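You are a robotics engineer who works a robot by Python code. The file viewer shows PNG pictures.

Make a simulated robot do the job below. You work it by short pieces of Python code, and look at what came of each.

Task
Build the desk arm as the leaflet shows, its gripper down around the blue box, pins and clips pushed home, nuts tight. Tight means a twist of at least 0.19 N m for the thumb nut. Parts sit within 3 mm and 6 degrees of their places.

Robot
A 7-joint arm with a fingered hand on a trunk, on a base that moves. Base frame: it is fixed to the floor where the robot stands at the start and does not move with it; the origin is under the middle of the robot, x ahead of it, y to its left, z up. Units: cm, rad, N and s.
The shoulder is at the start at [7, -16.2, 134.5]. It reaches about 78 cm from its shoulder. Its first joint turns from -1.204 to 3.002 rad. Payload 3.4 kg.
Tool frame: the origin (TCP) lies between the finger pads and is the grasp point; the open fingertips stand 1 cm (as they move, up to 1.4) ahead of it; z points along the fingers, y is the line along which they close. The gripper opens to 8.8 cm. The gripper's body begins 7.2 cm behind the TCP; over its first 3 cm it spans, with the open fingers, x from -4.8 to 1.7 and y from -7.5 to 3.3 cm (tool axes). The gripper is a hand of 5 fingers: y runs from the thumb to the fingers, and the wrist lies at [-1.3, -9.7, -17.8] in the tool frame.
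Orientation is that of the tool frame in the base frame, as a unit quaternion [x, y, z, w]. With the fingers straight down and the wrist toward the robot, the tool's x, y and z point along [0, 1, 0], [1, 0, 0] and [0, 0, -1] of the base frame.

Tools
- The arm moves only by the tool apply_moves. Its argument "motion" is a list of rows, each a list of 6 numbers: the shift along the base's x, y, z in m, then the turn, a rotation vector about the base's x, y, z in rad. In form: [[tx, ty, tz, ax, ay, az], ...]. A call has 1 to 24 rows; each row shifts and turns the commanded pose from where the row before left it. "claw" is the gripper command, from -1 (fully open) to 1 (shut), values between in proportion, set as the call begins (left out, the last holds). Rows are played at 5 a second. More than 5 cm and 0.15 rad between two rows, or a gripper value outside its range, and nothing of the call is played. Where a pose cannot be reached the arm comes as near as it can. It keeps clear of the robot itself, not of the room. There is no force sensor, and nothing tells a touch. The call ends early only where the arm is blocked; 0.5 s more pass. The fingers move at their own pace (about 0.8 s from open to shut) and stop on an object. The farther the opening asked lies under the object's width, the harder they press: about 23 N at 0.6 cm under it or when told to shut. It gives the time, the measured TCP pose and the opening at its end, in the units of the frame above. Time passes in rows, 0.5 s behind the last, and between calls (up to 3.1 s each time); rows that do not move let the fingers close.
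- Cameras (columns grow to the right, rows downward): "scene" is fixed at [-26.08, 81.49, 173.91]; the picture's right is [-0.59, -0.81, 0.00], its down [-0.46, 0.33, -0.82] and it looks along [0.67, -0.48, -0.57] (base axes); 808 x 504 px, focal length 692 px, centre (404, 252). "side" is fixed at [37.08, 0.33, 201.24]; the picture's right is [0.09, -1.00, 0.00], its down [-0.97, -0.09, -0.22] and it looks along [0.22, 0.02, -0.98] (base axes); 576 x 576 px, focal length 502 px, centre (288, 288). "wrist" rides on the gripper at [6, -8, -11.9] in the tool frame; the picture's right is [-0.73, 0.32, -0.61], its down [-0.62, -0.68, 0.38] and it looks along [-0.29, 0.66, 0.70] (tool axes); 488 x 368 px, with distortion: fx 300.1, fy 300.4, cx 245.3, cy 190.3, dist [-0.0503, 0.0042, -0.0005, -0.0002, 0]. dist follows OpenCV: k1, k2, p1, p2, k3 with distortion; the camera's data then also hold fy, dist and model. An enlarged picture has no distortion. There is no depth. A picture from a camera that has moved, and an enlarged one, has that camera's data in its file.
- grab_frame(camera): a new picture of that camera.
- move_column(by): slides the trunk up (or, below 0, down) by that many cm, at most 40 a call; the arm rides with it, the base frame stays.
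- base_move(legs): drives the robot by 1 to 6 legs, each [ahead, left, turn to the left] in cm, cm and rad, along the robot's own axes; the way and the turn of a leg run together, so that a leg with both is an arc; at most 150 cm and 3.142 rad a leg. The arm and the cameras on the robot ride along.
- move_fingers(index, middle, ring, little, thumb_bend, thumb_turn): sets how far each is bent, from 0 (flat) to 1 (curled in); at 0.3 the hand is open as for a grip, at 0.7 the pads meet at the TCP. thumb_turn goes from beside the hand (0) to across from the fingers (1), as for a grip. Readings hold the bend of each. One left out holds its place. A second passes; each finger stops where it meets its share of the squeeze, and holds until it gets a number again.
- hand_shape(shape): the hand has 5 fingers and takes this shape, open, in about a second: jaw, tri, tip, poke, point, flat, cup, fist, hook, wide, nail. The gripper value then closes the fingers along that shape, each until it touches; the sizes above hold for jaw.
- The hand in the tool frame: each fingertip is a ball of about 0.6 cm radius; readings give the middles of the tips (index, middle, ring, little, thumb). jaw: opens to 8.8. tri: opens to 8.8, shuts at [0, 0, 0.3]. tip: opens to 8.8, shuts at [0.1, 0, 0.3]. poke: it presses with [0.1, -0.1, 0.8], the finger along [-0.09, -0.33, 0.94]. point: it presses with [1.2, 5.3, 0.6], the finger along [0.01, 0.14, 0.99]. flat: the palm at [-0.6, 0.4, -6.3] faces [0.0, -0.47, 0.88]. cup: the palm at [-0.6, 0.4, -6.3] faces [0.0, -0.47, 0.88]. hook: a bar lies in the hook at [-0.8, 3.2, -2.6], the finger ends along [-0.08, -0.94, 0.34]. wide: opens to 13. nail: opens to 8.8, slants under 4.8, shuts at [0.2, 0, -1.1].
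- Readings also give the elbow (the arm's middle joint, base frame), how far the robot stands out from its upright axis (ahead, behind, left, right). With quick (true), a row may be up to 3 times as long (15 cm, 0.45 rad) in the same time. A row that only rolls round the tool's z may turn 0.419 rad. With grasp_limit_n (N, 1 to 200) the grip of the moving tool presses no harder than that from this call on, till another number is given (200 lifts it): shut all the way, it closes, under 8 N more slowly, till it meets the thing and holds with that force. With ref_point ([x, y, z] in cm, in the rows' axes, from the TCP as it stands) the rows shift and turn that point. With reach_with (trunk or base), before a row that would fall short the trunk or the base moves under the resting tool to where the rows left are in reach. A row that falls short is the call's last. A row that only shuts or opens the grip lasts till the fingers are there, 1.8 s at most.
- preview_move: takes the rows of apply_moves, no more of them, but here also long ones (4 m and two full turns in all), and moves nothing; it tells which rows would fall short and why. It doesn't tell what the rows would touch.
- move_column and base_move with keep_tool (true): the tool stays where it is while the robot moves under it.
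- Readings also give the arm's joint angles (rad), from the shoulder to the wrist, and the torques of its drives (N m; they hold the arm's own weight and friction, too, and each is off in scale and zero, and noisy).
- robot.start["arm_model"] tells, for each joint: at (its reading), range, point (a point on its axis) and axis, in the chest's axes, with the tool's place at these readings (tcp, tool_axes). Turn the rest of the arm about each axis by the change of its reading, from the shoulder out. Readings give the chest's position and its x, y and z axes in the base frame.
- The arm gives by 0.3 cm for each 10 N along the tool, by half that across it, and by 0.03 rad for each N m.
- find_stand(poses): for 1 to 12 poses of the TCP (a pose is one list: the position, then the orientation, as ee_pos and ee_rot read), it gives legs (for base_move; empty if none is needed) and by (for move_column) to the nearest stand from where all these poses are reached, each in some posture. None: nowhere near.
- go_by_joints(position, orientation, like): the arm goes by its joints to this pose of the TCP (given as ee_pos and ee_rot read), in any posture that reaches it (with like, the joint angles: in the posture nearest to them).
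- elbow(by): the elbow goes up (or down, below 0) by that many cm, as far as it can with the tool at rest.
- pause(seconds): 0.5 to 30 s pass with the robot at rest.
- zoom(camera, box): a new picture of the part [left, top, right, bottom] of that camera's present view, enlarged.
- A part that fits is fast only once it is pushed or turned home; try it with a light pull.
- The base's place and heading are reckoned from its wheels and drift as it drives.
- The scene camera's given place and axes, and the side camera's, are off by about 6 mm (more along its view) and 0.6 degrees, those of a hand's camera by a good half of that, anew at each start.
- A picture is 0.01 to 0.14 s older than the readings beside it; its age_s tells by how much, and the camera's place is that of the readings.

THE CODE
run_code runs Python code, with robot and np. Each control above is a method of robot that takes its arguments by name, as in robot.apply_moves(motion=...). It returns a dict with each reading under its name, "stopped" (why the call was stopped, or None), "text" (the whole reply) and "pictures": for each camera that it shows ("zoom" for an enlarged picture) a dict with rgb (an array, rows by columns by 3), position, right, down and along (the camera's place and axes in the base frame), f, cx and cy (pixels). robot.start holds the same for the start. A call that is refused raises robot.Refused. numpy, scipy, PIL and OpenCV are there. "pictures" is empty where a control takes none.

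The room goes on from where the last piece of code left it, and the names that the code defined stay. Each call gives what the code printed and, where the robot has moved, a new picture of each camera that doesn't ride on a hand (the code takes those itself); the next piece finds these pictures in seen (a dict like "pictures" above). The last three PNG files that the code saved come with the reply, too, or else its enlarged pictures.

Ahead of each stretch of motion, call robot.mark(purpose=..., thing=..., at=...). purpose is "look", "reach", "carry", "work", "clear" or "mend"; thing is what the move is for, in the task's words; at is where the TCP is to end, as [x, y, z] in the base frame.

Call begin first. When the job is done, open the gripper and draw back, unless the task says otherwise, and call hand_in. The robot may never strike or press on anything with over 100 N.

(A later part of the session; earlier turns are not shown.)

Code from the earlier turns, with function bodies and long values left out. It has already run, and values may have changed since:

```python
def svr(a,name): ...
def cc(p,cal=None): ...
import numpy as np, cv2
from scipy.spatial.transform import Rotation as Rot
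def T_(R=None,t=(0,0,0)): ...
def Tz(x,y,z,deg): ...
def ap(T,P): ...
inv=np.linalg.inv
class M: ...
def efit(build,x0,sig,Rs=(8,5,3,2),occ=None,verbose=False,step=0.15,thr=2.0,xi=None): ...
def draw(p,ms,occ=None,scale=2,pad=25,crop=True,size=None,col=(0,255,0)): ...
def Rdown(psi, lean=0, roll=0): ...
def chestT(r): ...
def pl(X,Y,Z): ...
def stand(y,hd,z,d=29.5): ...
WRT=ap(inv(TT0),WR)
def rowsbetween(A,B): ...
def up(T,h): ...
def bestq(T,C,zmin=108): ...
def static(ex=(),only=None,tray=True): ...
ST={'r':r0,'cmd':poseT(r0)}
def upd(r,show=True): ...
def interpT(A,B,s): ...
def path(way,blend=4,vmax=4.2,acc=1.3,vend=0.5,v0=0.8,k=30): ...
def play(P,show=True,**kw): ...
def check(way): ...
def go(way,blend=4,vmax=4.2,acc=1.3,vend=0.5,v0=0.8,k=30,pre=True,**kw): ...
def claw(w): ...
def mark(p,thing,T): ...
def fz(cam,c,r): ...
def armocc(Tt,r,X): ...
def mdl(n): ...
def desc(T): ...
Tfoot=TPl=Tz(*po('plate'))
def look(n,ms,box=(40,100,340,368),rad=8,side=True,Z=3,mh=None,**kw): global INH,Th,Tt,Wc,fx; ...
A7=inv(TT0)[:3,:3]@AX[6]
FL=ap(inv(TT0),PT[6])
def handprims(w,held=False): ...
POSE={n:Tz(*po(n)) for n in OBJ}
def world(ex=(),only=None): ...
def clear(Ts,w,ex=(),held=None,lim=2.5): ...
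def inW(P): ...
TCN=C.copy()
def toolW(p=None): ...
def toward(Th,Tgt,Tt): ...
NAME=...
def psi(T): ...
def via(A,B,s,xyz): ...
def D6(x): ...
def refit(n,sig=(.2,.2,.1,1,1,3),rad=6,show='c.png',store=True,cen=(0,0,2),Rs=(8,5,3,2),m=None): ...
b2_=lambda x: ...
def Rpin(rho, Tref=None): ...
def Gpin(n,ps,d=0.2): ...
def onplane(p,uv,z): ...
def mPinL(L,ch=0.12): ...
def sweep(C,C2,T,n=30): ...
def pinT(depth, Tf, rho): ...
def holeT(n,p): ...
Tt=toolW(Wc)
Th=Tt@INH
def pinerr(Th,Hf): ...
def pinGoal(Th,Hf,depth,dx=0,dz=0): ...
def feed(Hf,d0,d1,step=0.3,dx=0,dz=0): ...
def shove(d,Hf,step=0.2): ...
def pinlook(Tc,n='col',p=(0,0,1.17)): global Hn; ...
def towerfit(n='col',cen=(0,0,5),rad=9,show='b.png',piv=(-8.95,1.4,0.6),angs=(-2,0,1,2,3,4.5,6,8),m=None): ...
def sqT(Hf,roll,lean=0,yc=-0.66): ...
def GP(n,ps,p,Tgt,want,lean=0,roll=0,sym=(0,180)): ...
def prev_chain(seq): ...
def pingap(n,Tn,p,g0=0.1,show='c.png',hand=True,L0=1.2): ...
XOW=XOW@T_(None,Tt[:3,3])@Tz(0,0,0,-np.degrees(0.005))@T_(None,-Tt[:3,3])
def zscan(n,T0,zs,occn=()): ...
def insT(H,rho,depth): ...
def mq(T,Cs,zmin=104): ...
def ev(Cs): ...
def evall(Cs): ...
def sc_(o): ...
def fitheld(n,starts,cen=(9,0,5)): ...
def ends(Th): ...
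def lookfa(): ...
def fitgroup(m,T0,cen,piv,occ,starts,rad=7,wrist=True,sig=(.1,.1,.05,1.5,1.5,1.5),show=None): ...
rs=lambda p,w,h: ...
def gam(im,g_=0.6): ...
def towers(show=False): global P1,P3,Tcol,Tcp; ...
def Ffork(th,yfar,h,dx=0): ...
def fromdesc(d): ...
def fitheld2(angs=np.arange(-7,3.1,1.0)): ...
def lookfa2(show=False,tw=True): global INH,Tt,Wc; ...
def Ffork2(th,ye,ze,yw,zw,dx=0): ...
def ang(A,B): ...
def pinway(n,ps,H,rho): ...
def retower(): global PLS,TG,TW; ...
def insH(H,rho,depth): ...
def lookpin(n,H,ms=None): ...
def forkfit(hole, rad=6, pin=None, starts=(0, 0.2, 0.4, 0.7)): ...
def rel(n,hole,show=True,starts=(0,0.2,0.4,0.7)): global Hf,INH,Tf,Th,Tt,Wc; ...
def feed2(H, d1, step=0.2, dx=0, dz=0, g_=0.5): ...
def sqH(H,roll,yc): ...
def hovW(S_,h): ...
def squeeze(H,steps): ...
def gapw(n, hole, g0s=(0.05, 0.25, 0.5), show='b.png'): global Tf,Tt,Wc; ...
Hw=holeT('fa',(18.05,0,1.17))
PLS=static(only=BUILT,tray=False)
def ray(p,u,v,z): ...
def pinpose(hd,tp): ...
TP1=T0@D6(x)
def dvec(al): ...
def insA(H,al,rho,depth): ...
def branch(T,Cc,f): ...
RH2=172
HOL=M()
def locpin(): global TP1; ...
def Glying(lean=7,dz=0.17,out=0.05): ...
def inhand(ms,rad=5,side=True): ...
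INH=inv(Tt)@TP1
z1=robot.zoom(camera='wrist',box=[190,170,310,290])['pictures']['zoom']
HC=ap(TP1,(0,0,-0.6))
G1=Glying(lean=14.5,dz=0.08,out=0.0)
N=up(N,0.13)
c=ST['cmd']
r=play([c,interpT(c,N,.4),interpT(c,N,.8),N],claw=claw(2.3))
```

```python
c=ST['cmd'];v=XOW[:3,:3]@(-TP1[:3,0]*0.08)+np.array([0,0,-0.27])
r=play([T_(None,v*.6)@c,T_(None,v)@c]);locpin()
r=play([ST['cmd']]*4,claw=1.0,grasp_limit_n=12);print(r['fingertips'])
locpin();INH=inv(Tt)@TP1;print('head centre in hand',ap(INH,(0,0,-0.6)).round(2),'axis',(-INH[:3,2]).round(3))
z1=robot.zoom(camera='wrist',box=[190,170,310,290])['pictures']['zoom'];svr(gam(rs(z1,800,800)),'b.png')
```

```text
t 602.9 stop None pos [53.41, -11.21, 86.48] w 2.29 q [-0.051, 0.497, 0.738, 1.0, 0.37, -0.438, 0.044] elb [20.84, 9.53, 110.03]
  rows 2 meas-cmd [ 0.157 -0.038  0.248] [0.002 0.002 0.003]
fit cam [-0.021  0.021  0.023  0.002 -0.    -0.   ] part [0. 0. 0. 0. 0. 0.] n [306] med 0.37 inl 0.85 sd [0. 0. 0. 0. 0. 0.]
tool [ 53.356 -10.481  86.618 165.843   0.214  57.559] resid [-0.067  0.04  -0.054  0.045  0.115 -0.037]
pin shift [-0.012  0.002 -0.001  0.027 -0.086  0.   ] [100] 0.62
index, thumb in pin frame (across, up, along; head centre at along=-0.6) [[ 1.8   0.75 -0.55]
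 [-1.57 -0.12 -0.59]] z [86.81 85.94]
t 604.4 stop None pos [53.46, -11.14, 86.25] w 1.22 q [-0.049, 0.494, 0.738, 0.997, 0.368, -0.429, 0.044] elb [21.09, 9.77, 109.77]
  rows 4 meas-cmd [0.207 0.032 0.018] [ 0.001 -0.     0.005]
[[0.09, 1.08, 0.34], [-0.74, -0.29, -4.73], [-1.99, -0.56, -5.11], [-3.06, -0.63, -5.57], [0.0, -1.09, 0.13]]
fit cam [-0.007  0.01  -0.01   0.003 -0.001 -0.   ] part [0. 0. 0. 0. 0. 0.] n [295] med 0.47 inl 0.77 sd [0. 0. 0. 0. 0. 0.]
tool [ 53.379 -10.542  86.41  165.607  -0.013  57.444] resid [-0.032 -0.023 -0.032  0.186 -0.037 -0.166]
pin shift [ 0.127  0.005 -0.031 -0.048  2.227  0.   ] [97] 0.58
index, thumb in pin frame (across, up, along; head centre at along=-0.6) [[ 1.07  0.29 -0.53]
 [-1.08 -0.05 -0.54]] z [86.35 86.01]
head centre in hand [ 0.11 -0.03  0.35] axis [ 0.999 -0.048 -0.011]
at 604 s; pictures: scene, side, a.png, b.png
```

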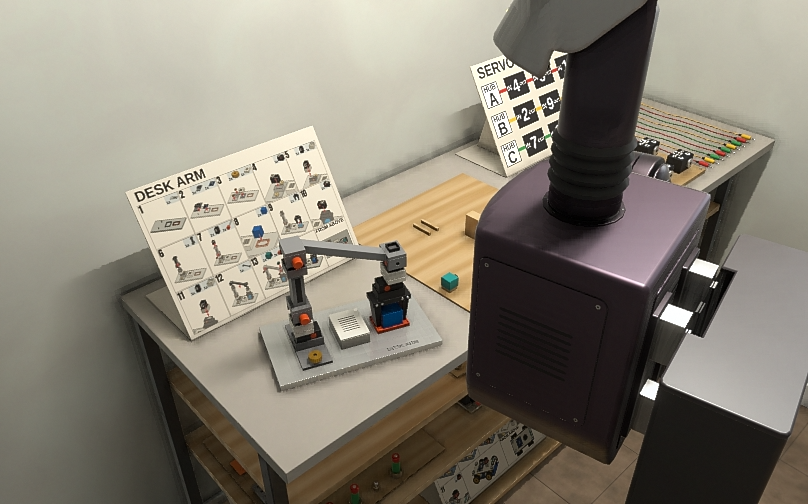

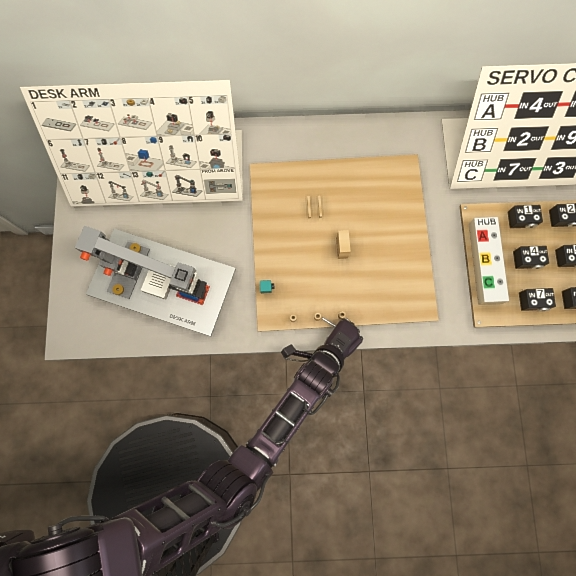

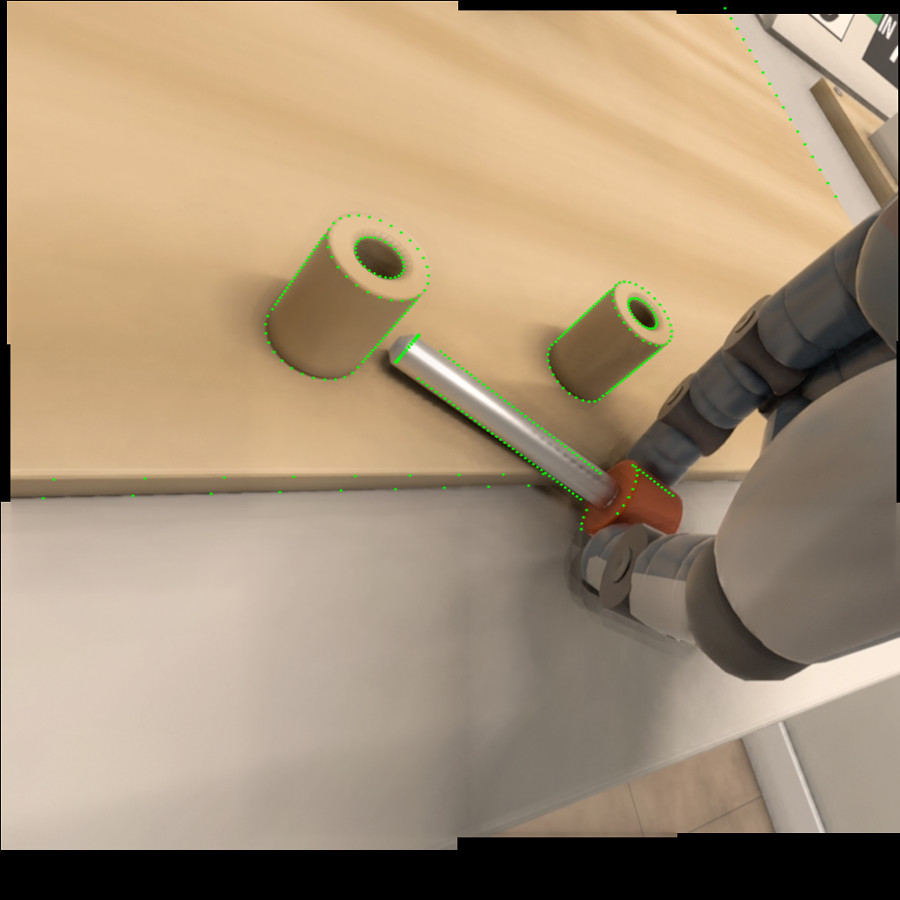

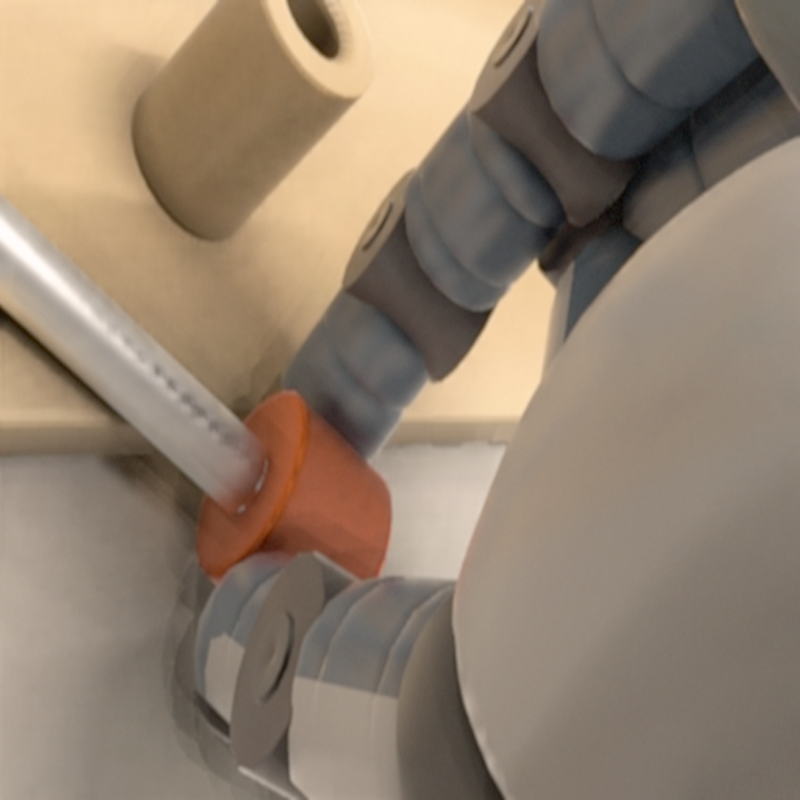

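```python
c=ST['cmd'];mark('mend',NAME['pin1'],XOW@insA(Hw,90,RH2,1.2))
v=XOW[:3,:3]@np.array([0.0,0,1])
r=play([up(c,z) for z in (0.6,1.4,2.4,3.4,4.0)]);print(r['fingertips'])
look('pin1',M().add(static(only=[],tray=True)).add(HOL),box=(0,60,330,368),rad=5,rc=(.3,.3,.3,.004,.004,.008),rh=(.1,.1,.1,.03,.03,.03))
print('head centre in hand',ap(INH,(0,0,-0.6)).round(2),'axis',(-INH[:3,2]).round(3))
def insB(H,rho,depth):
    T=insA(H,90,rho,depth);Pn=T@INH;return pinGoal(Pn,H,depth)@inv(INH)
c=ST['cmd'];Hi=XOW@insB(Hw,RH2,6.0);a=up(c,3)
way=[a,via(a,Hi,0.4,(53,2,98.5)),via(a,Hi,0.92,(49.5,19,101.5)),XOW@insB(Hw,RH2,7.5),Hi]
P=path([c]+way,6,3.6,1.0,.6);res=clear(inW(P),1.5,['pin1'],held=mdl('pin1').moved(INH),lim=6);print(len(P),check(way+[XOW@insB(Hw,RH2,1.2)]))
print([ap(T@INH,(0,0,-1.5)).round(0).tolist() for T in inW(P)[::2]])
```

```text
t 605.8 stop None pos [53.22, -11.15, 90.02] w 1.25 q [-0.101, 0.475, 0.789, 1.208, 0.326, -0.597, 0.094] elb [19.45, 9.48, 109.86]
  rows 5 meas-cmd [-0.033  0.022 -0.212] [0.001 0.004 0.003]
[[0.11, 1.09, 0.32], [-0.65, -0.24, -5.01], [-2.03, -0.57, -5.4], [-3.16, -0.53, -5.9], [0.0, -1.09, 0.13]]
fit cam [ 0.003  0.001 -0.006  0.    -0.    -0.001] part [-0.069 -0.006  0.045  0.01  -0.005  0.01 ] n [204, 98, 0, 36] med 0.36 inl 0.88 sd [0.048 0.031 0.052 0.02  0.027 0.015]
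in hand [ -0.461  -0.054   0.306 -90.858 -14.36   87.91 ] was [ -0.49   -0.004   0.36  -89.354 -14.373  87.106]
tool-XOW residual [-0.015 -0.018  0.025]
head centre in hand [ 0.14 -0.08  0.32] axis [ 0.999 -0.04   0.015]
clearance {'fa': (1.45, 20), 'cp1': (2.47, 20), 'ps3': (2.02, 20), 'hsB': (4.92, 20)} of 21
preview: every row is in reach
21 True
[[54.0, -10.0, 91.0], [54.0, -8.0, 94.0], [54.0, -4.0, 96.0], [54.0, 0.0, 97.0], [53.0, 4.0, 99.0], [53.0, 8.0, 99.0], [52.0, 11.0, 100.0], [51.0, 15.0, 101.0], [50.0, 19.0, 102.0], [50.0, 24.0, 102.0], [51.0, 26.0, 102.0]]
at 606 s; pictures: scene, side, a.png
```

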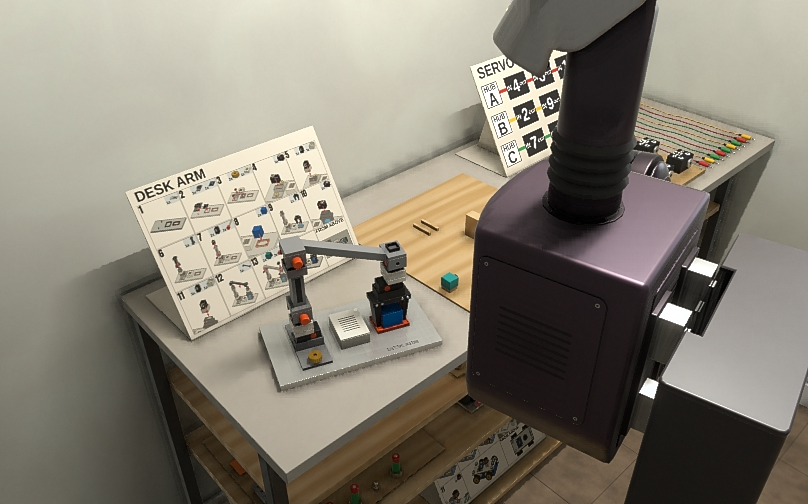

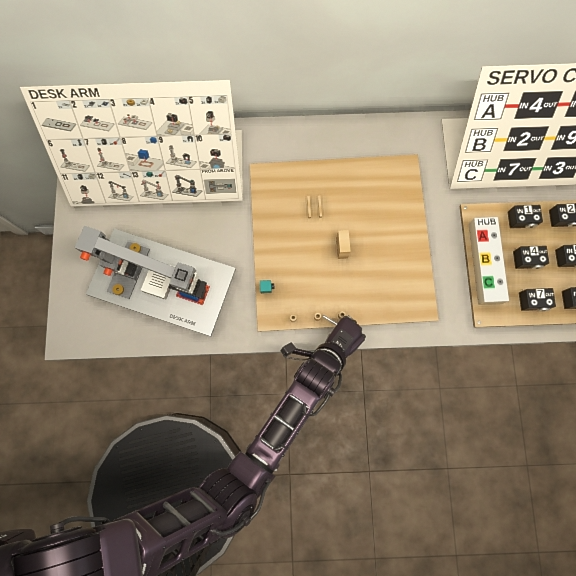

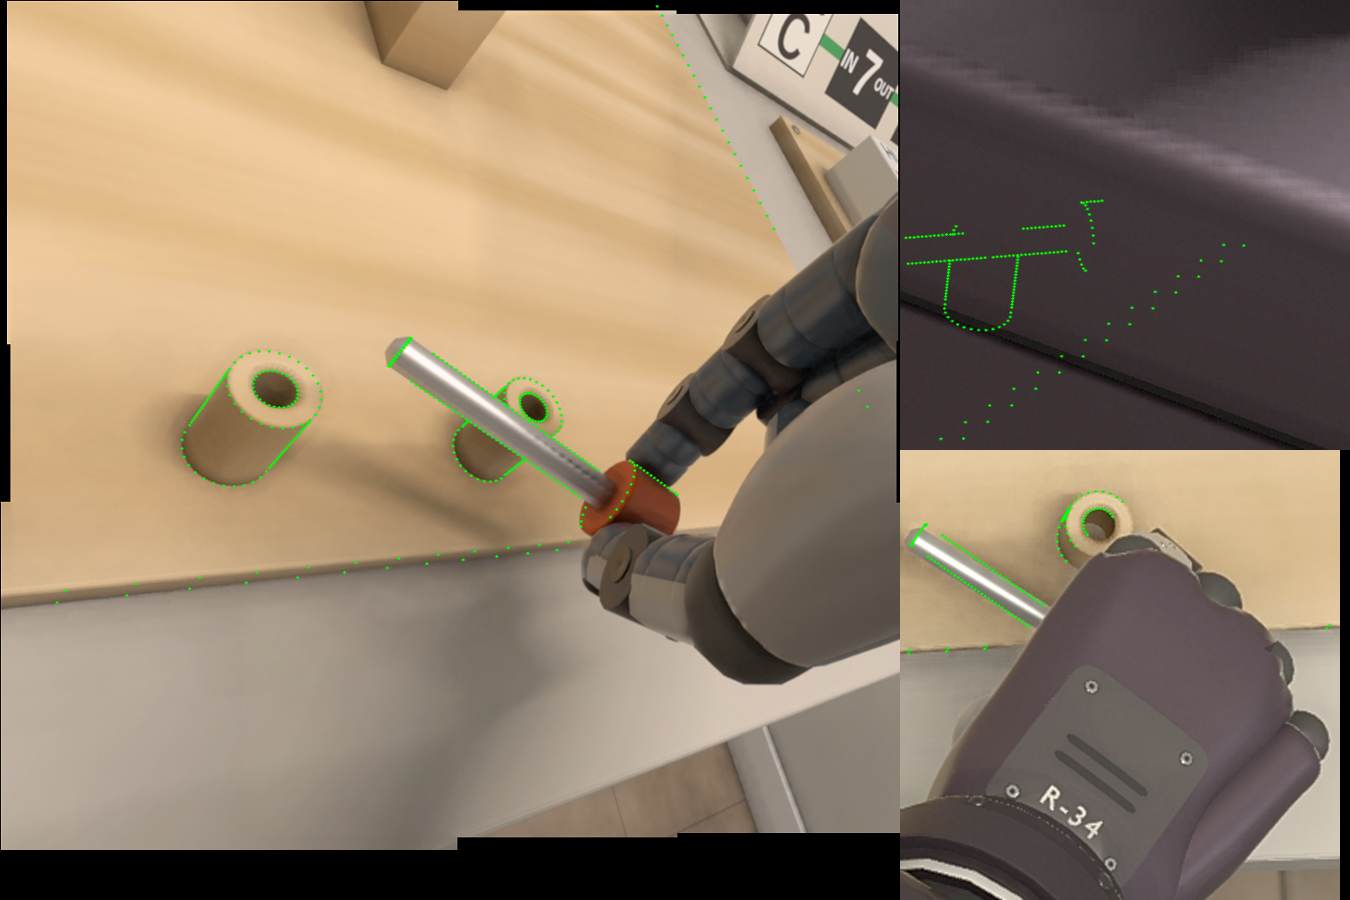

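```python
mark('carry',NAME['pin1'],XOW@insB(Hw,RH2,1.2))
r=go(way,blend=6,vmax=3.6,acc=1.0,vend=.6);print(r['fingertips'])
look('pin1',PLS,box=(0,0,400,368),rad=8,rc=(.6,.6,.6,.006,.006,.012),rh=(.2,.2,.2,.06,.06,.06));pinerr(Th,Hw)
print('head centre in hand',ap(INH,(0,0,-0.6)).round(2),'axis',(-INH[:3,2]).round(3))
```

```text
preview: every row is in reach
t 610.5 stop None pos [50.99, 24.95, 101.45] w 1.24 q [-0.239, 0.873, 0.106, 1.751, 1.56, -1.096, 2.07] elb [20.77, 1.81, 116.7]
  rows 21 meas-cmd [ 0.051  0.075 -0.243] [ 0.003 -0.009 -0.004]
[[0.24, 0.29, -0.02], [-0.65, -0.24, -5.01], [-2.13, -0.42, -5.5], [-3.16, -0.53, -5.9], [0.13, -0.58, 0.03]]
fit cam [-0.005 -0.009  0.029 -0.001 -0.     0.001] part [-0.022  0.033  0.009  0.002  0.007  0.005] n [2302, 39, 38, 19] med 0.44 inl 0.84 sd [0.012 0.023 0.036 0.029 0.012 0.006]
in hand [ -0.363   0.11    0.218 -88.433 -16.152  84.078] was [ -0.461  -0.054   0.306 -90.858 -14.36   87.91 ]
tool-XOW residual [ 0.128 -0.025  0.031]
tip (X,Y,Z) [ 0.257 -3.333  0.058] head [ 0.018 -9.314 -0.359] lean X,Z deg [2.29 3.98] gap to home 5.774
head centre in hand [0.23 0.05 0.2 ] axis [ 0.995 -0.096 -0.026]
at 611 s; pictures: scene, side, a.png
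```

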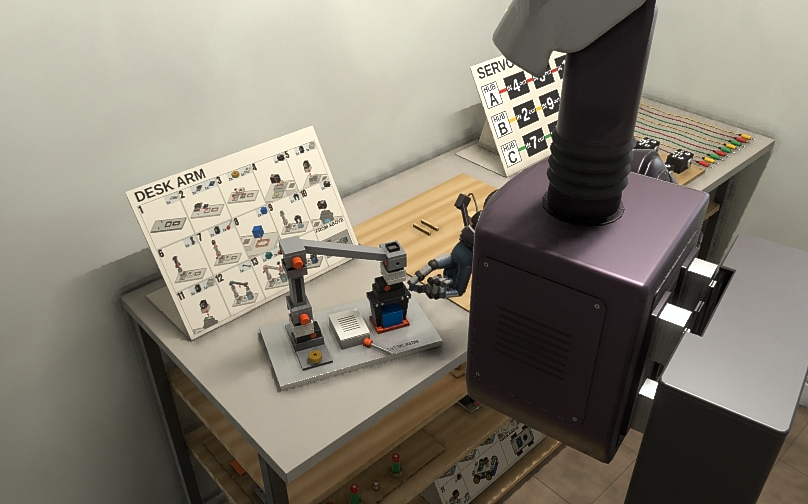

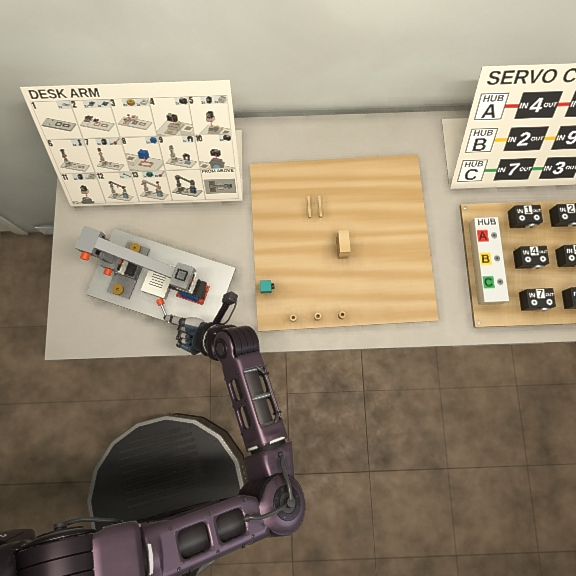

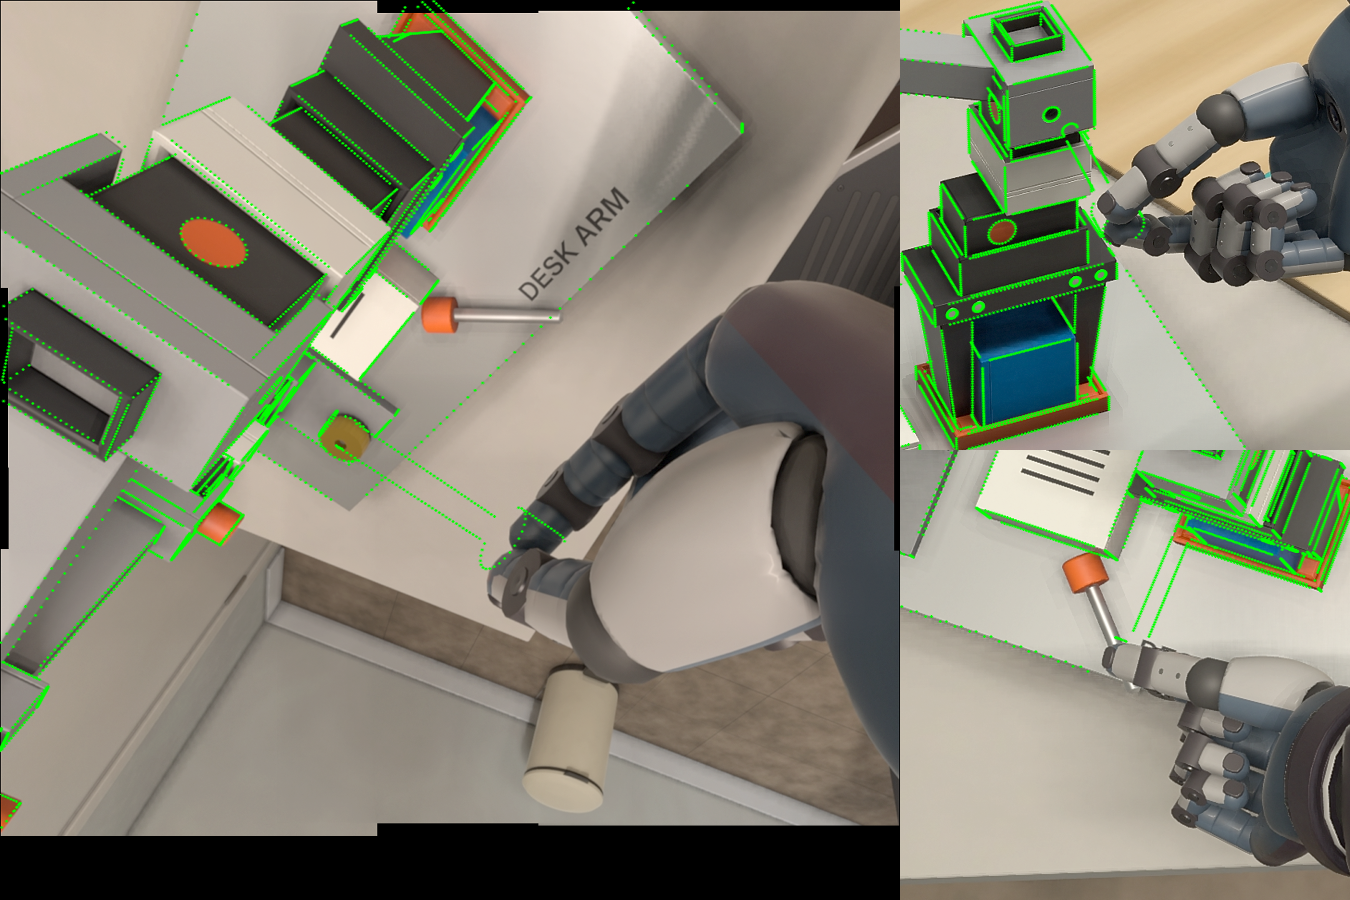

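```python
ps=[fz(k,pl(3,-5.5,0.5),6.5) for k in ('scene','side')];PSs=ps
svr(np.hstack([cv2.resize(p['rgb'],(700,700),interpolation=cv2.INTER_CUBIC) for p in ps]),'a.png')
for n,cen,rad in (('gr',(0,0,5),8),('cover',(0,0,1),6),('fa',(9,0,4),14)): T=refit(n,sig=(.15,.15,.05,.7,.5,1.5),cen=cen,rad=rad,show=None,store=False)
print(ST['r']['fingertips'],ST['r']['gripper_width'])
```

```text
gr shift [ 0.004 -0.027 -0.001 -0.024 -0.021 -0.135] sd [0.011 0.015 0.009 0.128 0.087 0.116] [658, 484] 0.78 in plate [  8.142  -0.01    0.013   0.001   0.277 179.869]
cover shift [-0.009  0.005 -0.009  0.138  0.042 -0.15 ] sd [0.008 0.009 0.01  0.133 0.206 0.114] [273, 205] 0.95 in plate [ -0.001   0.004   0.013   0.017  -0.084 179.924]
fa shift [-0.002  0.004  0.002  0.028  0.011 -0.007] sd [0.004 0.016 0.008 0.116 0.033 0.04 ] [808, 832] 0.93 in plate [-8.979  0.006 14.152  0.119 -0.084 -0.134]
[[0.24, 0.29, -0.02], [-0.65, -0.24, -5.01], [-2.13, -0.42, -5.5], [-3.16, -0.53, -5.9], [0.13, -0.58, 0.03]] 1.24
at 611 s; pictures: a.png
```

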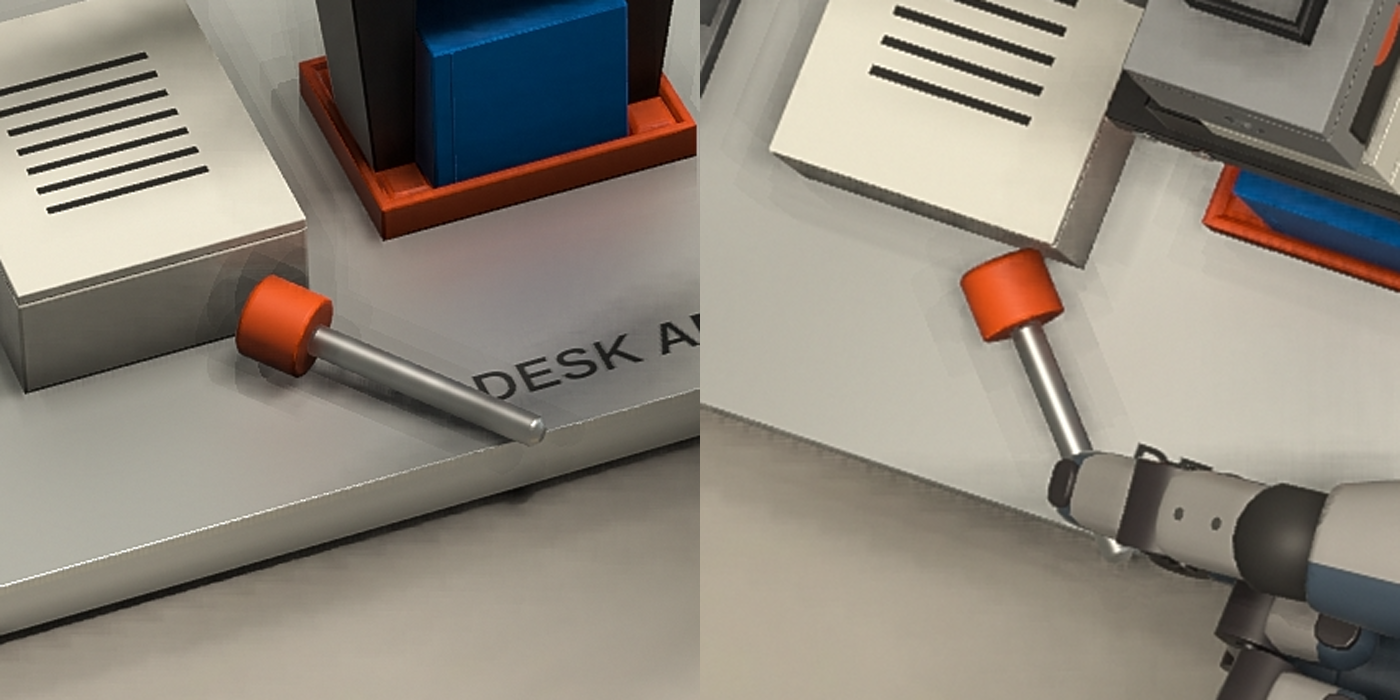

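```python
pa,pb=[cc(p) for p in PSs]
def rayv(p,raw,u,v):
    u=u*raw['rgb'].shape[1]/700;v=v*raw['rgb'].shape[0]/700;return p,u,v
hd=ray(*rayv(pb,PSs[1],999-700,263),86.524+0.87);tp=ray(*rayv(pa,PSs[0],541,433),86.524+0.26);print(hd,tp,np.linalg.norm(hd-tp))
T0=pinpose(hd,tp);o=M().add(armocc(toolW(),ST['r'],XOW)).add(world(only=['cover']));mp=mdl('pin1')
x,i=efit(lambda x:[(p,mp.moved(T0@D6(x)),o) for p in (pa,pb)],np.zeros(6),(.2,.1,.2,1.5,3,.01),Rs=(8,6,4,3,2));TP1=T0@D6(x);print(x,i['n'],i['inl'])
svr(np.hstack([draw(p,mp.moved(TP1),occ=o,crop=False,size=600) for p in (pa,pb)]),'a.png')
POSE['pin1']=TP1
for s in (0,0.6,1.2,2,2.5,3,4,6): print(s,ap(inv(TPl)@TP1,(0,0,-s)).round(2))
az=np.degrees(np.arctan2(-TP1[1,2],-TP1[0,2]));print('az',az)
def Gsh(s,var,roll,lean=0,zc=0.3):
    # grip on the shank, s cm from the head's top; var 1: tool +x toward the tip, var 2: tool -x toward the tip
    R=Rdown(az-90 if var==1 else az+90,lean,roll);return T_(R,ap(TP1,(0,0,-s))-R@np.array([0,0,zc]))
C=inv(XOW)@chestT(ST['r']);print(desc(C))
for var in (1,2):
    for roll in (-30,-15,0,15,30):
        T=Gsh(2.6,var,roll);print(var,roll,round(psi(T)),'margin',round(mq(T,C,100),2),'at B',round(mq(T,Tz(21.4,-13,131,48),100),2),end=' ');clear([T],1.8,['pin1','plate'],lim=3)
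```

```text
[56.889 32.035 87.394] [51.631 29.096 86.784] 6.055170362346715
[-0.006  0.057 -0.089 -0.45  -0.324 -0.   ] [136, 92] 0.8552631578947368
0 [ 1.6  -4.38  0.92]
0.6 [ 2.   -4.82  0.85]
1.2 [ 2.4  -5.27  0.79]
2 [ 2.94 -5.85  0.7 ]
2.5 [ 3.27 -6.22  0.65]
3 [ 3.61 -6.59  0.59]
4 [ 4.28 -7.32  0.48]
6 [ 5.62 -8.79  0.27]
az -151.1181566110142
[  2.413  37.476 136.427   0.093   0.032  19.72 ]
1 -30 119 margin 0.85 at B 0.72 clearance {'box': (2.77, 0), 'cover': (1.39, 0), 'cp1': (0.38, 0), 'hsB': (1.36, 0), 'ps3': (0.74, 0), 'fa': (0.25, 0), 'gr': (1.91, 0), 'pcb': (2.3, 0)} of 1
1 -15 119 margin 0.66 at B 0.7 clearance {'box': (2.4, 0), 'cover': (1.41, 0), 'cp1': (-1.9, 0), 'hsB': (0.06, 0), 'ps3': (-2.44, 0), 'fa': (-3.11, 0), 'gr': (1.39, 0), 'pcb': (2.31, 0)} of 1
1 0 119 margin 0.39 at B 0.62 clearance {'box': (1.84, 0), 'cover': (1.35, 0), 'cp1': (-1.77, 0), 'hsB': (-0.67, 0), 'ps3': (-3.56, 0), 'fa': (-3.91, 0), 'gr': (1.02, 0), 'pcb': (2.32, 0)} of 1
1 15 119 margin -1.0 at B -1.0 clearance {'box': (1.54, 0), 'cover': (0.42, 0), 'cp1': (-1.5, 0), 'hsB': (-0.2, 0), 'ps3': (-1.46, 0), 'fa': (-2.29, 0), 'gr': (-0.15, 0), 'pcb': (2.28, 0)} of 1
1 30 119 margin -1.0 at B -1.0 clearance {'box': (1.59, 0), 'cover': (-0.65, 0), 'cp1': (-0.21, 0), 'hsA': (2.42, 0), 'hsB': (0.29, 0), 'ps3': (-1.13, 0), 'cp2': (2.83, 0), 'col': (3.0, 0), 'fa': (-0.68, 0), 'gr': (-0.14, 0), 'pcb': (0.87, 0)} of 1
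2 -30 -61 margin 0.01 at B -1.0 clearance {'box': (0.54, 0), 'cover': (0.27, 0), 'cp1': (2.76, 0), 'hsA': (2.83, 0), 'hsB': (1.39, 0), 'ps1': (0.47, 0), 'ps2': (-0.28, 0), 'cp2': (0.27, 0), 'col': (-0.98, 0), 'fa': (0.6, 0), 'gr': (-0.22, 0), 'pcb': (1.64, 0), 'pin0': (-0.14, 0), 'pin2': (-1.05, 0)} of 1
2 -15 -61 margin 0.15 at B -1.0 clearance {'box': (0.97, 0), 'cover': (0.73, 0), 'cp1': (2.76, 0), 'hsB': (1.51, 0), 'ps2': (1.77, 0), 'col': (0.96, 0), 'gr': (0.18, 0), 'pcb': (1.77, 0), 'pin0': (2.52, 0), 'pin2': (0.46, 0)} of 1
2 0 -61 margin 0.18 at B -1.0 clearance {'box': (1.25, 0), 'cover': (0.86, 0), 'cp1': (2.79, 0), 'hsB': (1.87, 0), 'gr': (0.94, 0), 'pcb': (1.76, 0)} of 1
2 15 -61 margin 0.05 at B -1.0 clearance {'box': (1.62, 0), 'cover': (0.86, 0), 'hsB': (2.71, 0), 'gr': (1.89, 0), 'pcb': (1.82, 0)} of 1
2 30 -61 margin 0.21 at B -1.0 clearance {'box': (2.12, 0), 'cover': (0.92, 0), 'gr': (2.7, 0), 'pcb': (1.93, 0)} of 1
at 611 s; pictures: a.png
```

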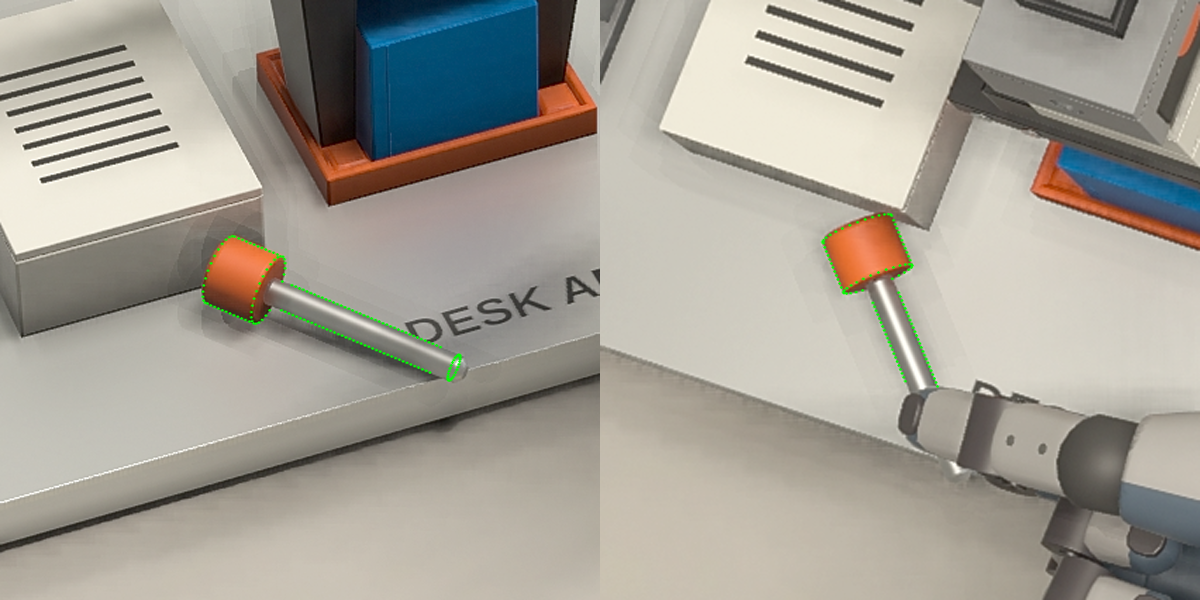

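```python
SG=1.95
GN=Gsh(SG,2,0,zc=-1.0);INHn=inv(GN)@TP1;print('pin axis in hand',(-INHn[:3,2]).round(3))
HP=np.array([55.303,0.862,87.874])
def Thold(azz,tipz,INH_=None,hp=HP):
    I_=INHn if INH_ is None else INH_
    z=np.array([np.cos(np.radians(azz)),np.sin(np.radians(azz)),0]);x=np.array([0,0,1.]);R=np.c_[x,np.cross(z,x),z]
    a_=R@I_[:3,2];v=np.cross(a_,[0,0,1]);R=Rot.from_rotvec(v/max(np.linalg.norm(v),1e-9)*np.arcsin(np.linalg.norm(v))).as_matrix()@R
    return T_(R,hp+[0,0,tipz+6.0]-R@I_[:3,3])
for dz in (0,-5,-10,-15):
    Cz=up(C,dz);print(dz,'grasp',branch(GN,Cz,lambda Q:Q[:,4]+Q[:,6]>0))
    for azz in (-40,-20,0,20,40):
        T=Thold(azz,-1.0);x=bestq(T,Cz,92);print('    az',azz,round(float(x[0]),2),None if x[1] is None else (x[1].round(1),x[2].round(0)),'wrist',ap(T,WRT).round(0))
for hd_ in (5,-10):
    Cq=stand(38,hd_,132,41);print(hd_,branch(GN,Cq,lambda Q:Q[:,4]+Q[:,6]>0),[round(mq(Thold(a_,-1),Cq,92),2) for a_ in (-40,-20,0,20,40)])
clear([GN,up(GN,2),up(GN,4),up(GN,8)],1.8,['pin1','plate'],lim=3)
```

```text
pin axis in hand [-0.994  0.     0.109]
0 grasp (0.2, [1.2, 0.4, -2.3, 1.2, 1.0, -1.2, 2.7], [43.0, 24.0, 125.0])
    az -40 0.07 (array([ 0.4,  0.3, -0.1,  0.5,  1.9,  1.3,  0.6]), array([ 30.,  20., 110.])) wrist [49. 19. 91.]
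    az -20 0.3 (array([ 0.1,  0.4, -0. ,  0.9,  1.8,  1.1,  0.5]), array([ 22.,  15., 108.])) wrist [43. 16. 91.]
    az 0 0.56 (array([-0.1,  0.5, -0.1,  1. ,  1.7,  0.9,  0.7]), array([ 19.,  11., 109.])) wrist [38. 11. 91.]
    az 20 0.75 (array([-0.2,  0.6, -0. ,  0.9,  1.1,  0.7,  1.3]), array([ 18.,   9., 110.])) wrist [36.  4. 91.]
    az 40 -1.0 None wrist [36. -3. 91.]
-5 grasp (0.16, [1.4, 0.4, -2.4, 1.4, 1.1, -1.2, 2.8], [45.0, 24.0, 125.0])
    az -40 -0.06 (array([ 0.2,  0.4, -0. ,  1. ,  2. ,  1.5,  0.3]), array([ 25.,  17., 104.])) wrist [49. 19. 91.]
    az -20 0.2 (array([-0.1,  0.5, -0.1,  1.2,  2. ,  1.2,  0.3]), array([ 20.,  12., 104.])) wrist [43. 16. 91.]
    az 0 0.5 (array([-0.3,  0.6, -0. ,  1.3,  1.9,  0.9,  0.5]), array([ 17.,   8., 106.])) wrist [38. 11. 91.]
    az 20 0.76 (array([-0.4,  0.7, -0. ,  1.2,  1.5,  0.6,  1. ]), array([ 16.,   4., 108.])) wrist [36.  4. 91.]
    az 40 0.76 (array([-0.3,  0.8, -0. ,  1. ,  0.7,  0.7,  1.8]), array([ 18.,   3., 110.])) wrist [36. -3. 91.]
-10 grasp (0.12, [1.6, 0.5, -2.4, 1.6, 1.2, -1.3, 2.8], [45.0, 22.0, 124.0])
    az -40 -0.18 (array([ 0.1,  0.5, -0.1,  1.3,  2.1,  1.6,  0.1]), array([24., 14., 99.])) wrist [49. 19. 91.]
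    az -20 0.1 (array([-0.1,  0.6, -0. ,  1.5,  2.2,  1.3,  0.2]), array([ 19.,   9., 100.])) wrist [43. 16. 91.]
    az 0 0.38 (array([-0.4,  0.7, -0.1,  1.6,  2.1,  1. ,  0.4]), array([ 16.,   4., 104.])) wrist [38. 11. 91.]
    az 20 0.65 (array([-0.5,  0.8, -0. ,  1.5,  1.8,  0.7,  0.7]), array([ 15.,   1., 107.])) wrist [36.  4. 91.]
    az 40 0.67 (array([-0.5,  1. , -0.2,  1.3,  1.3,  0.7,  1.4]), array([ 19.,  -2., 111.])) wrist [36. -3. 91.]
-15 grasp (0.07, [1.7, 0.5, -2.4, 1.7, 1.2, -1.3, 2.7], [45.0, 21.0, 123.0])
    az -40 -0.28 (array([ 0.1,  0.5, -0.1,  1.5,  2.2,  1.7, -0. ]), array([24., 12., 95.])) wrist [49. 19. 91.]
    az -20 -0.0 (array([-0.2,  0.6, -0. ,  1.7,  2.3,  1.4,  0. ]), array([19.,  7., 97.])) wrist [43. 16. 91.]
    az 0 0.25 (array([-0.4,  0.9, -0. ,  1.8,  2.3,  1.2,  0.3]), array([ 17.,   1., 102.])) wrist [38. 11. 91.]
    az 20 0.49 (array([-0.7,  1.1, -0. ,  1.7,  2.1,  0.9,  0.7]), array([ 18.,  -3., 108.])) wrist [36.  4. 91.]
    az 40 0.48 (array([-0.6,  1.3, -0.3,  1.5,  1.7,  0.9,  1.3]), array([ 22.,  -4., 114.])) wrist [36. -3. 91.]
5 (0.19, [1.4, 0.1, -2.4, 1.2, 1.2, -1.2, 2.6], [41.0, 24.0, 123.0]) [-0.03, 0.41, 0.72, 0.94, 0.83]
-10 (0.19, [1.3, -0.2, -2.4, 0.9, 1.2, -1.2, 2.3], [35.0, 25.0, 121.0]) [-1.0, 0.15, 0.69, 0.9, 0.66]
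clearance {'box': (1.13, 0), 'cover': (0.22, 1), 'hsB': (1.33, 2), 'col': (2.9, 0), 'gr': (0.31, 2), 'pcb': (1.16, 0), 'pin2': (2.53, 0), 'cp1': (1.38, 3), 'ps3': (1.94, 3), 'fa': (1.74, 3), 'pin0': (1.55, 3)} of 4
at 611 s; pictures: none, as the robot has not moved
```

```python
mark('mend',NAME['pin1'],XOW@GN)
r=upd(robot.hand_shape(shape='nail'));print(r['fingertips'])
c=ST['cmd'];b0=T_(None,XOW[:3,:3]@(-Hw[:3,1]*2.5))@c
r=play([interpT(c,b0,s) for s in (.2,.55,.85,1)],claw=claw(1.7),grasp_limit_n=5);print(r['fingertips'],r['bend'])
Tt=toolW();ps=[cc(fz(k,ap(Tt,(0,0,-3)),6)) for k in ('scene','side')]
def grid(p):
    im=cv2.resize(p['rgb'],None,fx=700/p['rgb'].shape[1],fy=700/p['rgb'].shape[1],interpolation=cv2.INTER_CUBIC);s=700/p['rgb'].shape[1];im=gam(im,.7).copy()
    def pr(q):
        v=ap(Tt,q)-np.array(p['position']);return (int(s*(p['cx']+.5+p['f']*(v@p['right'])/(v@p['along']))),int(s*(p['cy']+.5+p['f']*(v@p['down'])/(v@p['along']))))
    for y in range(-5,6):
        for z in range(-8,2): cv2.circle(im,pr((0.2,y,z)),3 if (y==0 or z==0) else 2,(255,0,0) if (y==0 or z==0) else (0,255,0),-1)
    return np.pad(im,((0,max(0,720-im.shape[0])),(0,0),(0,0)))[:720]
svr(np.hstack([grid(p) for p in ps]),'a.png')
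z1=robot.zoom(camera='wrist',box=[170,120,350,300])['pictures']['zoom'];svr(gam(rs(z1,800,800)),'b.png')
```

```text
t 611.7 stop None pos [50.98, 24.93, 101.46] w 7.97 q [-0.239, 0.873, 0.106, 1.751, 1.559, -1.096, 2.072] elb [20.77, 1.81, 116.7]
[[-0.03, 4.34, 0.36], [-0.78, -0.27, -3.96], [-2.09, -0.61, -4.61], [-3.04, -0.63, -5.16], [0.14, -4.79, 0.21]]
t 613.1 stop None pos [48.63, 25.47, 101.45] w 2.46 q [-0.344, 0.864, 0.148, 1.852, 1.532, -1.059, 2.11] elb [18.75, 1.13, 116.98]
  rows 4 meas-cmd [ 0.112 -0.03  -0.239] [ 0.001 -0.01  -0.005]
[[0.16, 1.75, -0.95], [-0.78, -0.27, -3.96], [-2.06, -0.52, -4.65], [-3.04, -0.63, -5.16], [0.11, -2.04, -1.09]] [0.71, 0.93, 0.96, 0.96, 0.5, 1.0]
at 613 s; pictures: scene, side, a.png, b.png
```

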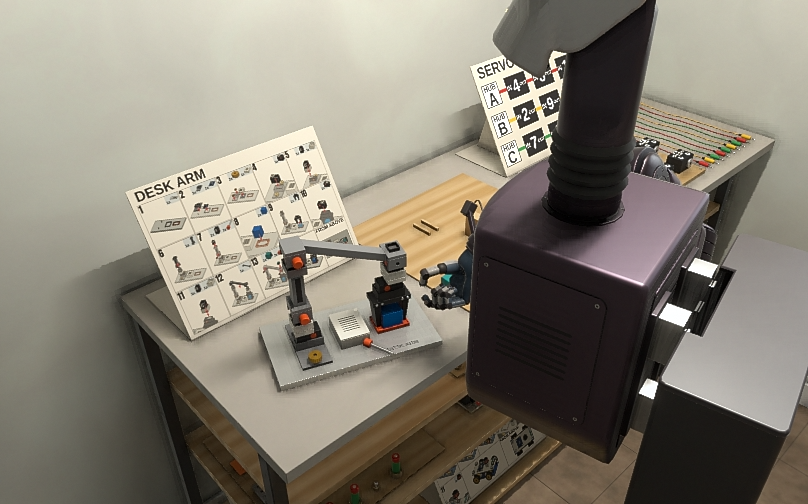

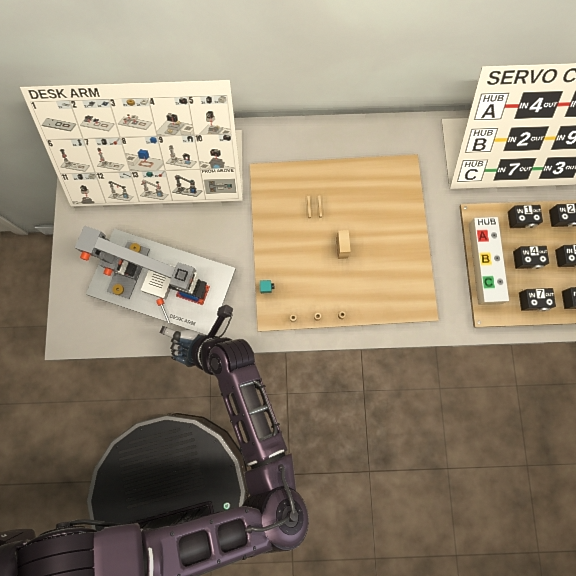

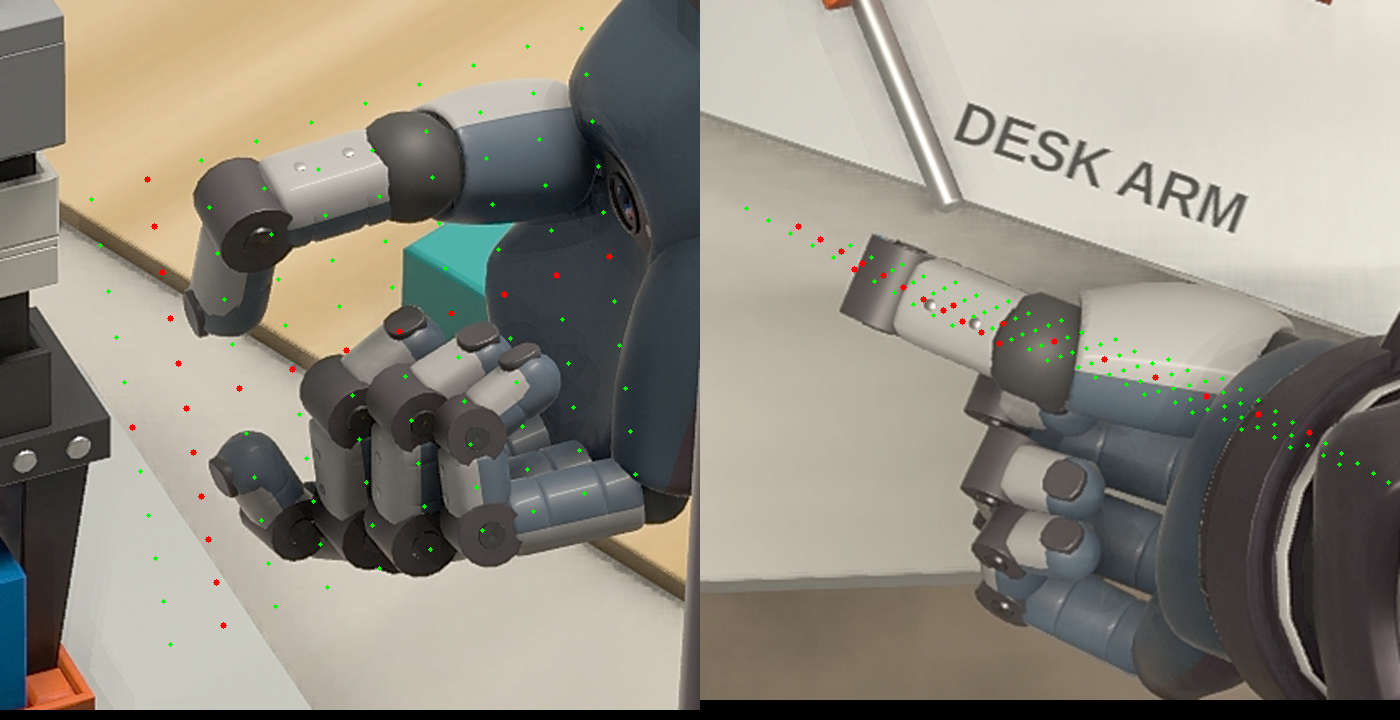

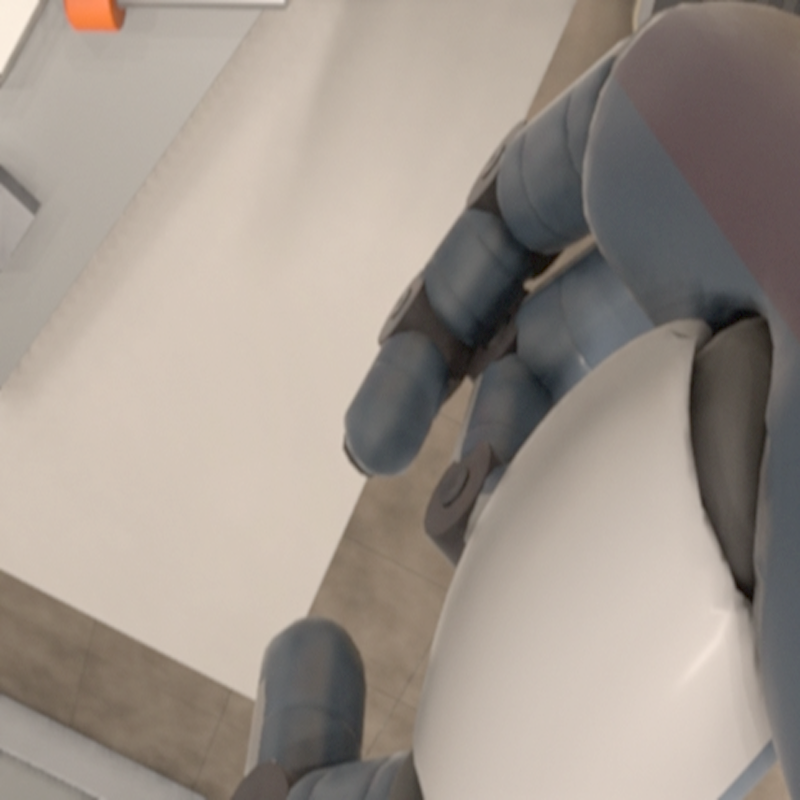

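```python
handprims_tri=handprims
def handprims_nail(w,held=False):
    h=w/2+0.62;L=[]
    def cap(a,b,r): L.append(('c',np.array(a,float),np.array(b,float),r))
    cap((.15,h,-1.0),(.3,h+1.8,-1.9),0.66);cap((.3,h+1.8,-1.9),(.7,h+2.3,-4.4),0.78);cap((.7,h+2.3,-4.4),(1,2.3,-7.6),0.9)
    cap((.1,-h,-1.1),(.1,-h-1.7,-1.9),0.7);cap((.1,-h-1.7,-1.9),(0,-3.2,-5),0.9);cap((0,-3.2,-5),(0,-2.8,-8.0),1.5)
    for x,y,z in ((-.8,3.4,-3.2),(-2.3,2.9,-3.4),(-3.7,1.9,-3.9)): cap((x,2.2,-7.4),(x,y,z),0.85);cap((x,y,z),(x,y-2.5,z+.3),0.75)
    for x in (0.3,-1.5,-3.3): cap((x,1.6,-8.4),(x*.7-.4,-4.6,-11.2),1.65)
    L.append(('y',FL+A7*1.8,WRT,3.9));cap(WRT,WRT,4.8)
    c=ap(TCN,(0,0,-1.1));cap(c,c,2.0);cap(c,(1,-7.5,-14.8),1.2)
    return L
handprims=handprims_nail
SG=2.9
def Gnail(zs=-0.4):
    R=Rdown(az+90,0,0);p=ap(TP1,(0,0,-SG));p[2]=TPl[2,3];return T_(R,p-R@np.array([0.13,-0.14,zs]))
GN=Gnail();Yw=TPl[:3,1]
def offs(T,h,f): return T_(None,np.array([0,0,h])-Yw*f)@T
for h,f in ((0,0),(1,0),(2,0.5),(3.5,1.8),(6,4)): print(h,f,end=' ');clear([offs(GN,h,f)],1.7,['pin1','plate'],lim=2)
cW=inv(XOW)@ST['cmd'];Hn=offs(GN,3.5,1.8)
wayW=[via(cW,Hn,0.5,tuple(pl(7,-13.5,12))),via(cW,Hn,0.93,tuple(pl(4.2,-11,6.5))),Hn];way=[XOW@T for T in wayW];c=ST['cmd']
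P=path([c]+way,4,3.6,1.1,.6);res=clear(inW(P),1.7,['pin1'],lim=3)
C=inv(XOW)@chestT(ST['r']);txt=prev_chain([(C,T) for T in wayW+[offs(GN,1.5,0.2),GN]]);print(txt)
Hh=Thold(15,2.0,inv(GN)@TP1);a=offs(GN,6,4)
print(prev_chain([(C,T) for T in wayW+[GN,offs(GN,2,0.5),a,via(a,Hh,0.5,(48,14,98)),via(a,Hh,0.95,(53,3,97)),Hh,up(Hh,-3.2)]]))
```

```text
0 0 clearance {'box': (0.53, 0), 'cover': (1.8, 0), 'hsB': (1.98, 0), 'gr': (1.11, 0)} of 1
1 0 clearance {'box': (0.86, 0), 'cover': (1.79, 0), 'hsB': (1.67, 0), 'gr': (0.87, 0)} of 1
2 0.5 clearance {'box': (1.59, 0), 'hsB': (1.88, 0), 'gr': (1.15, 0)} of 1
3.5 1.8 clearance {} of 1
6 4 clearance {} of 1
clearance {'gr': (2.46, 16), 'hsB': (2.93, 16)} of 17
every row is in reach
would fall short: row 7, 8, 9, 10 (row 7: joint 6, 7 at its end (1 is at the shoulder); short by 16.0 cm and 0.646 rad; another posture of the arm reaches the last pose; with reach_with the robot looks for a place from which the rows are in reach)
at 613 s; pictures: scene, side
```

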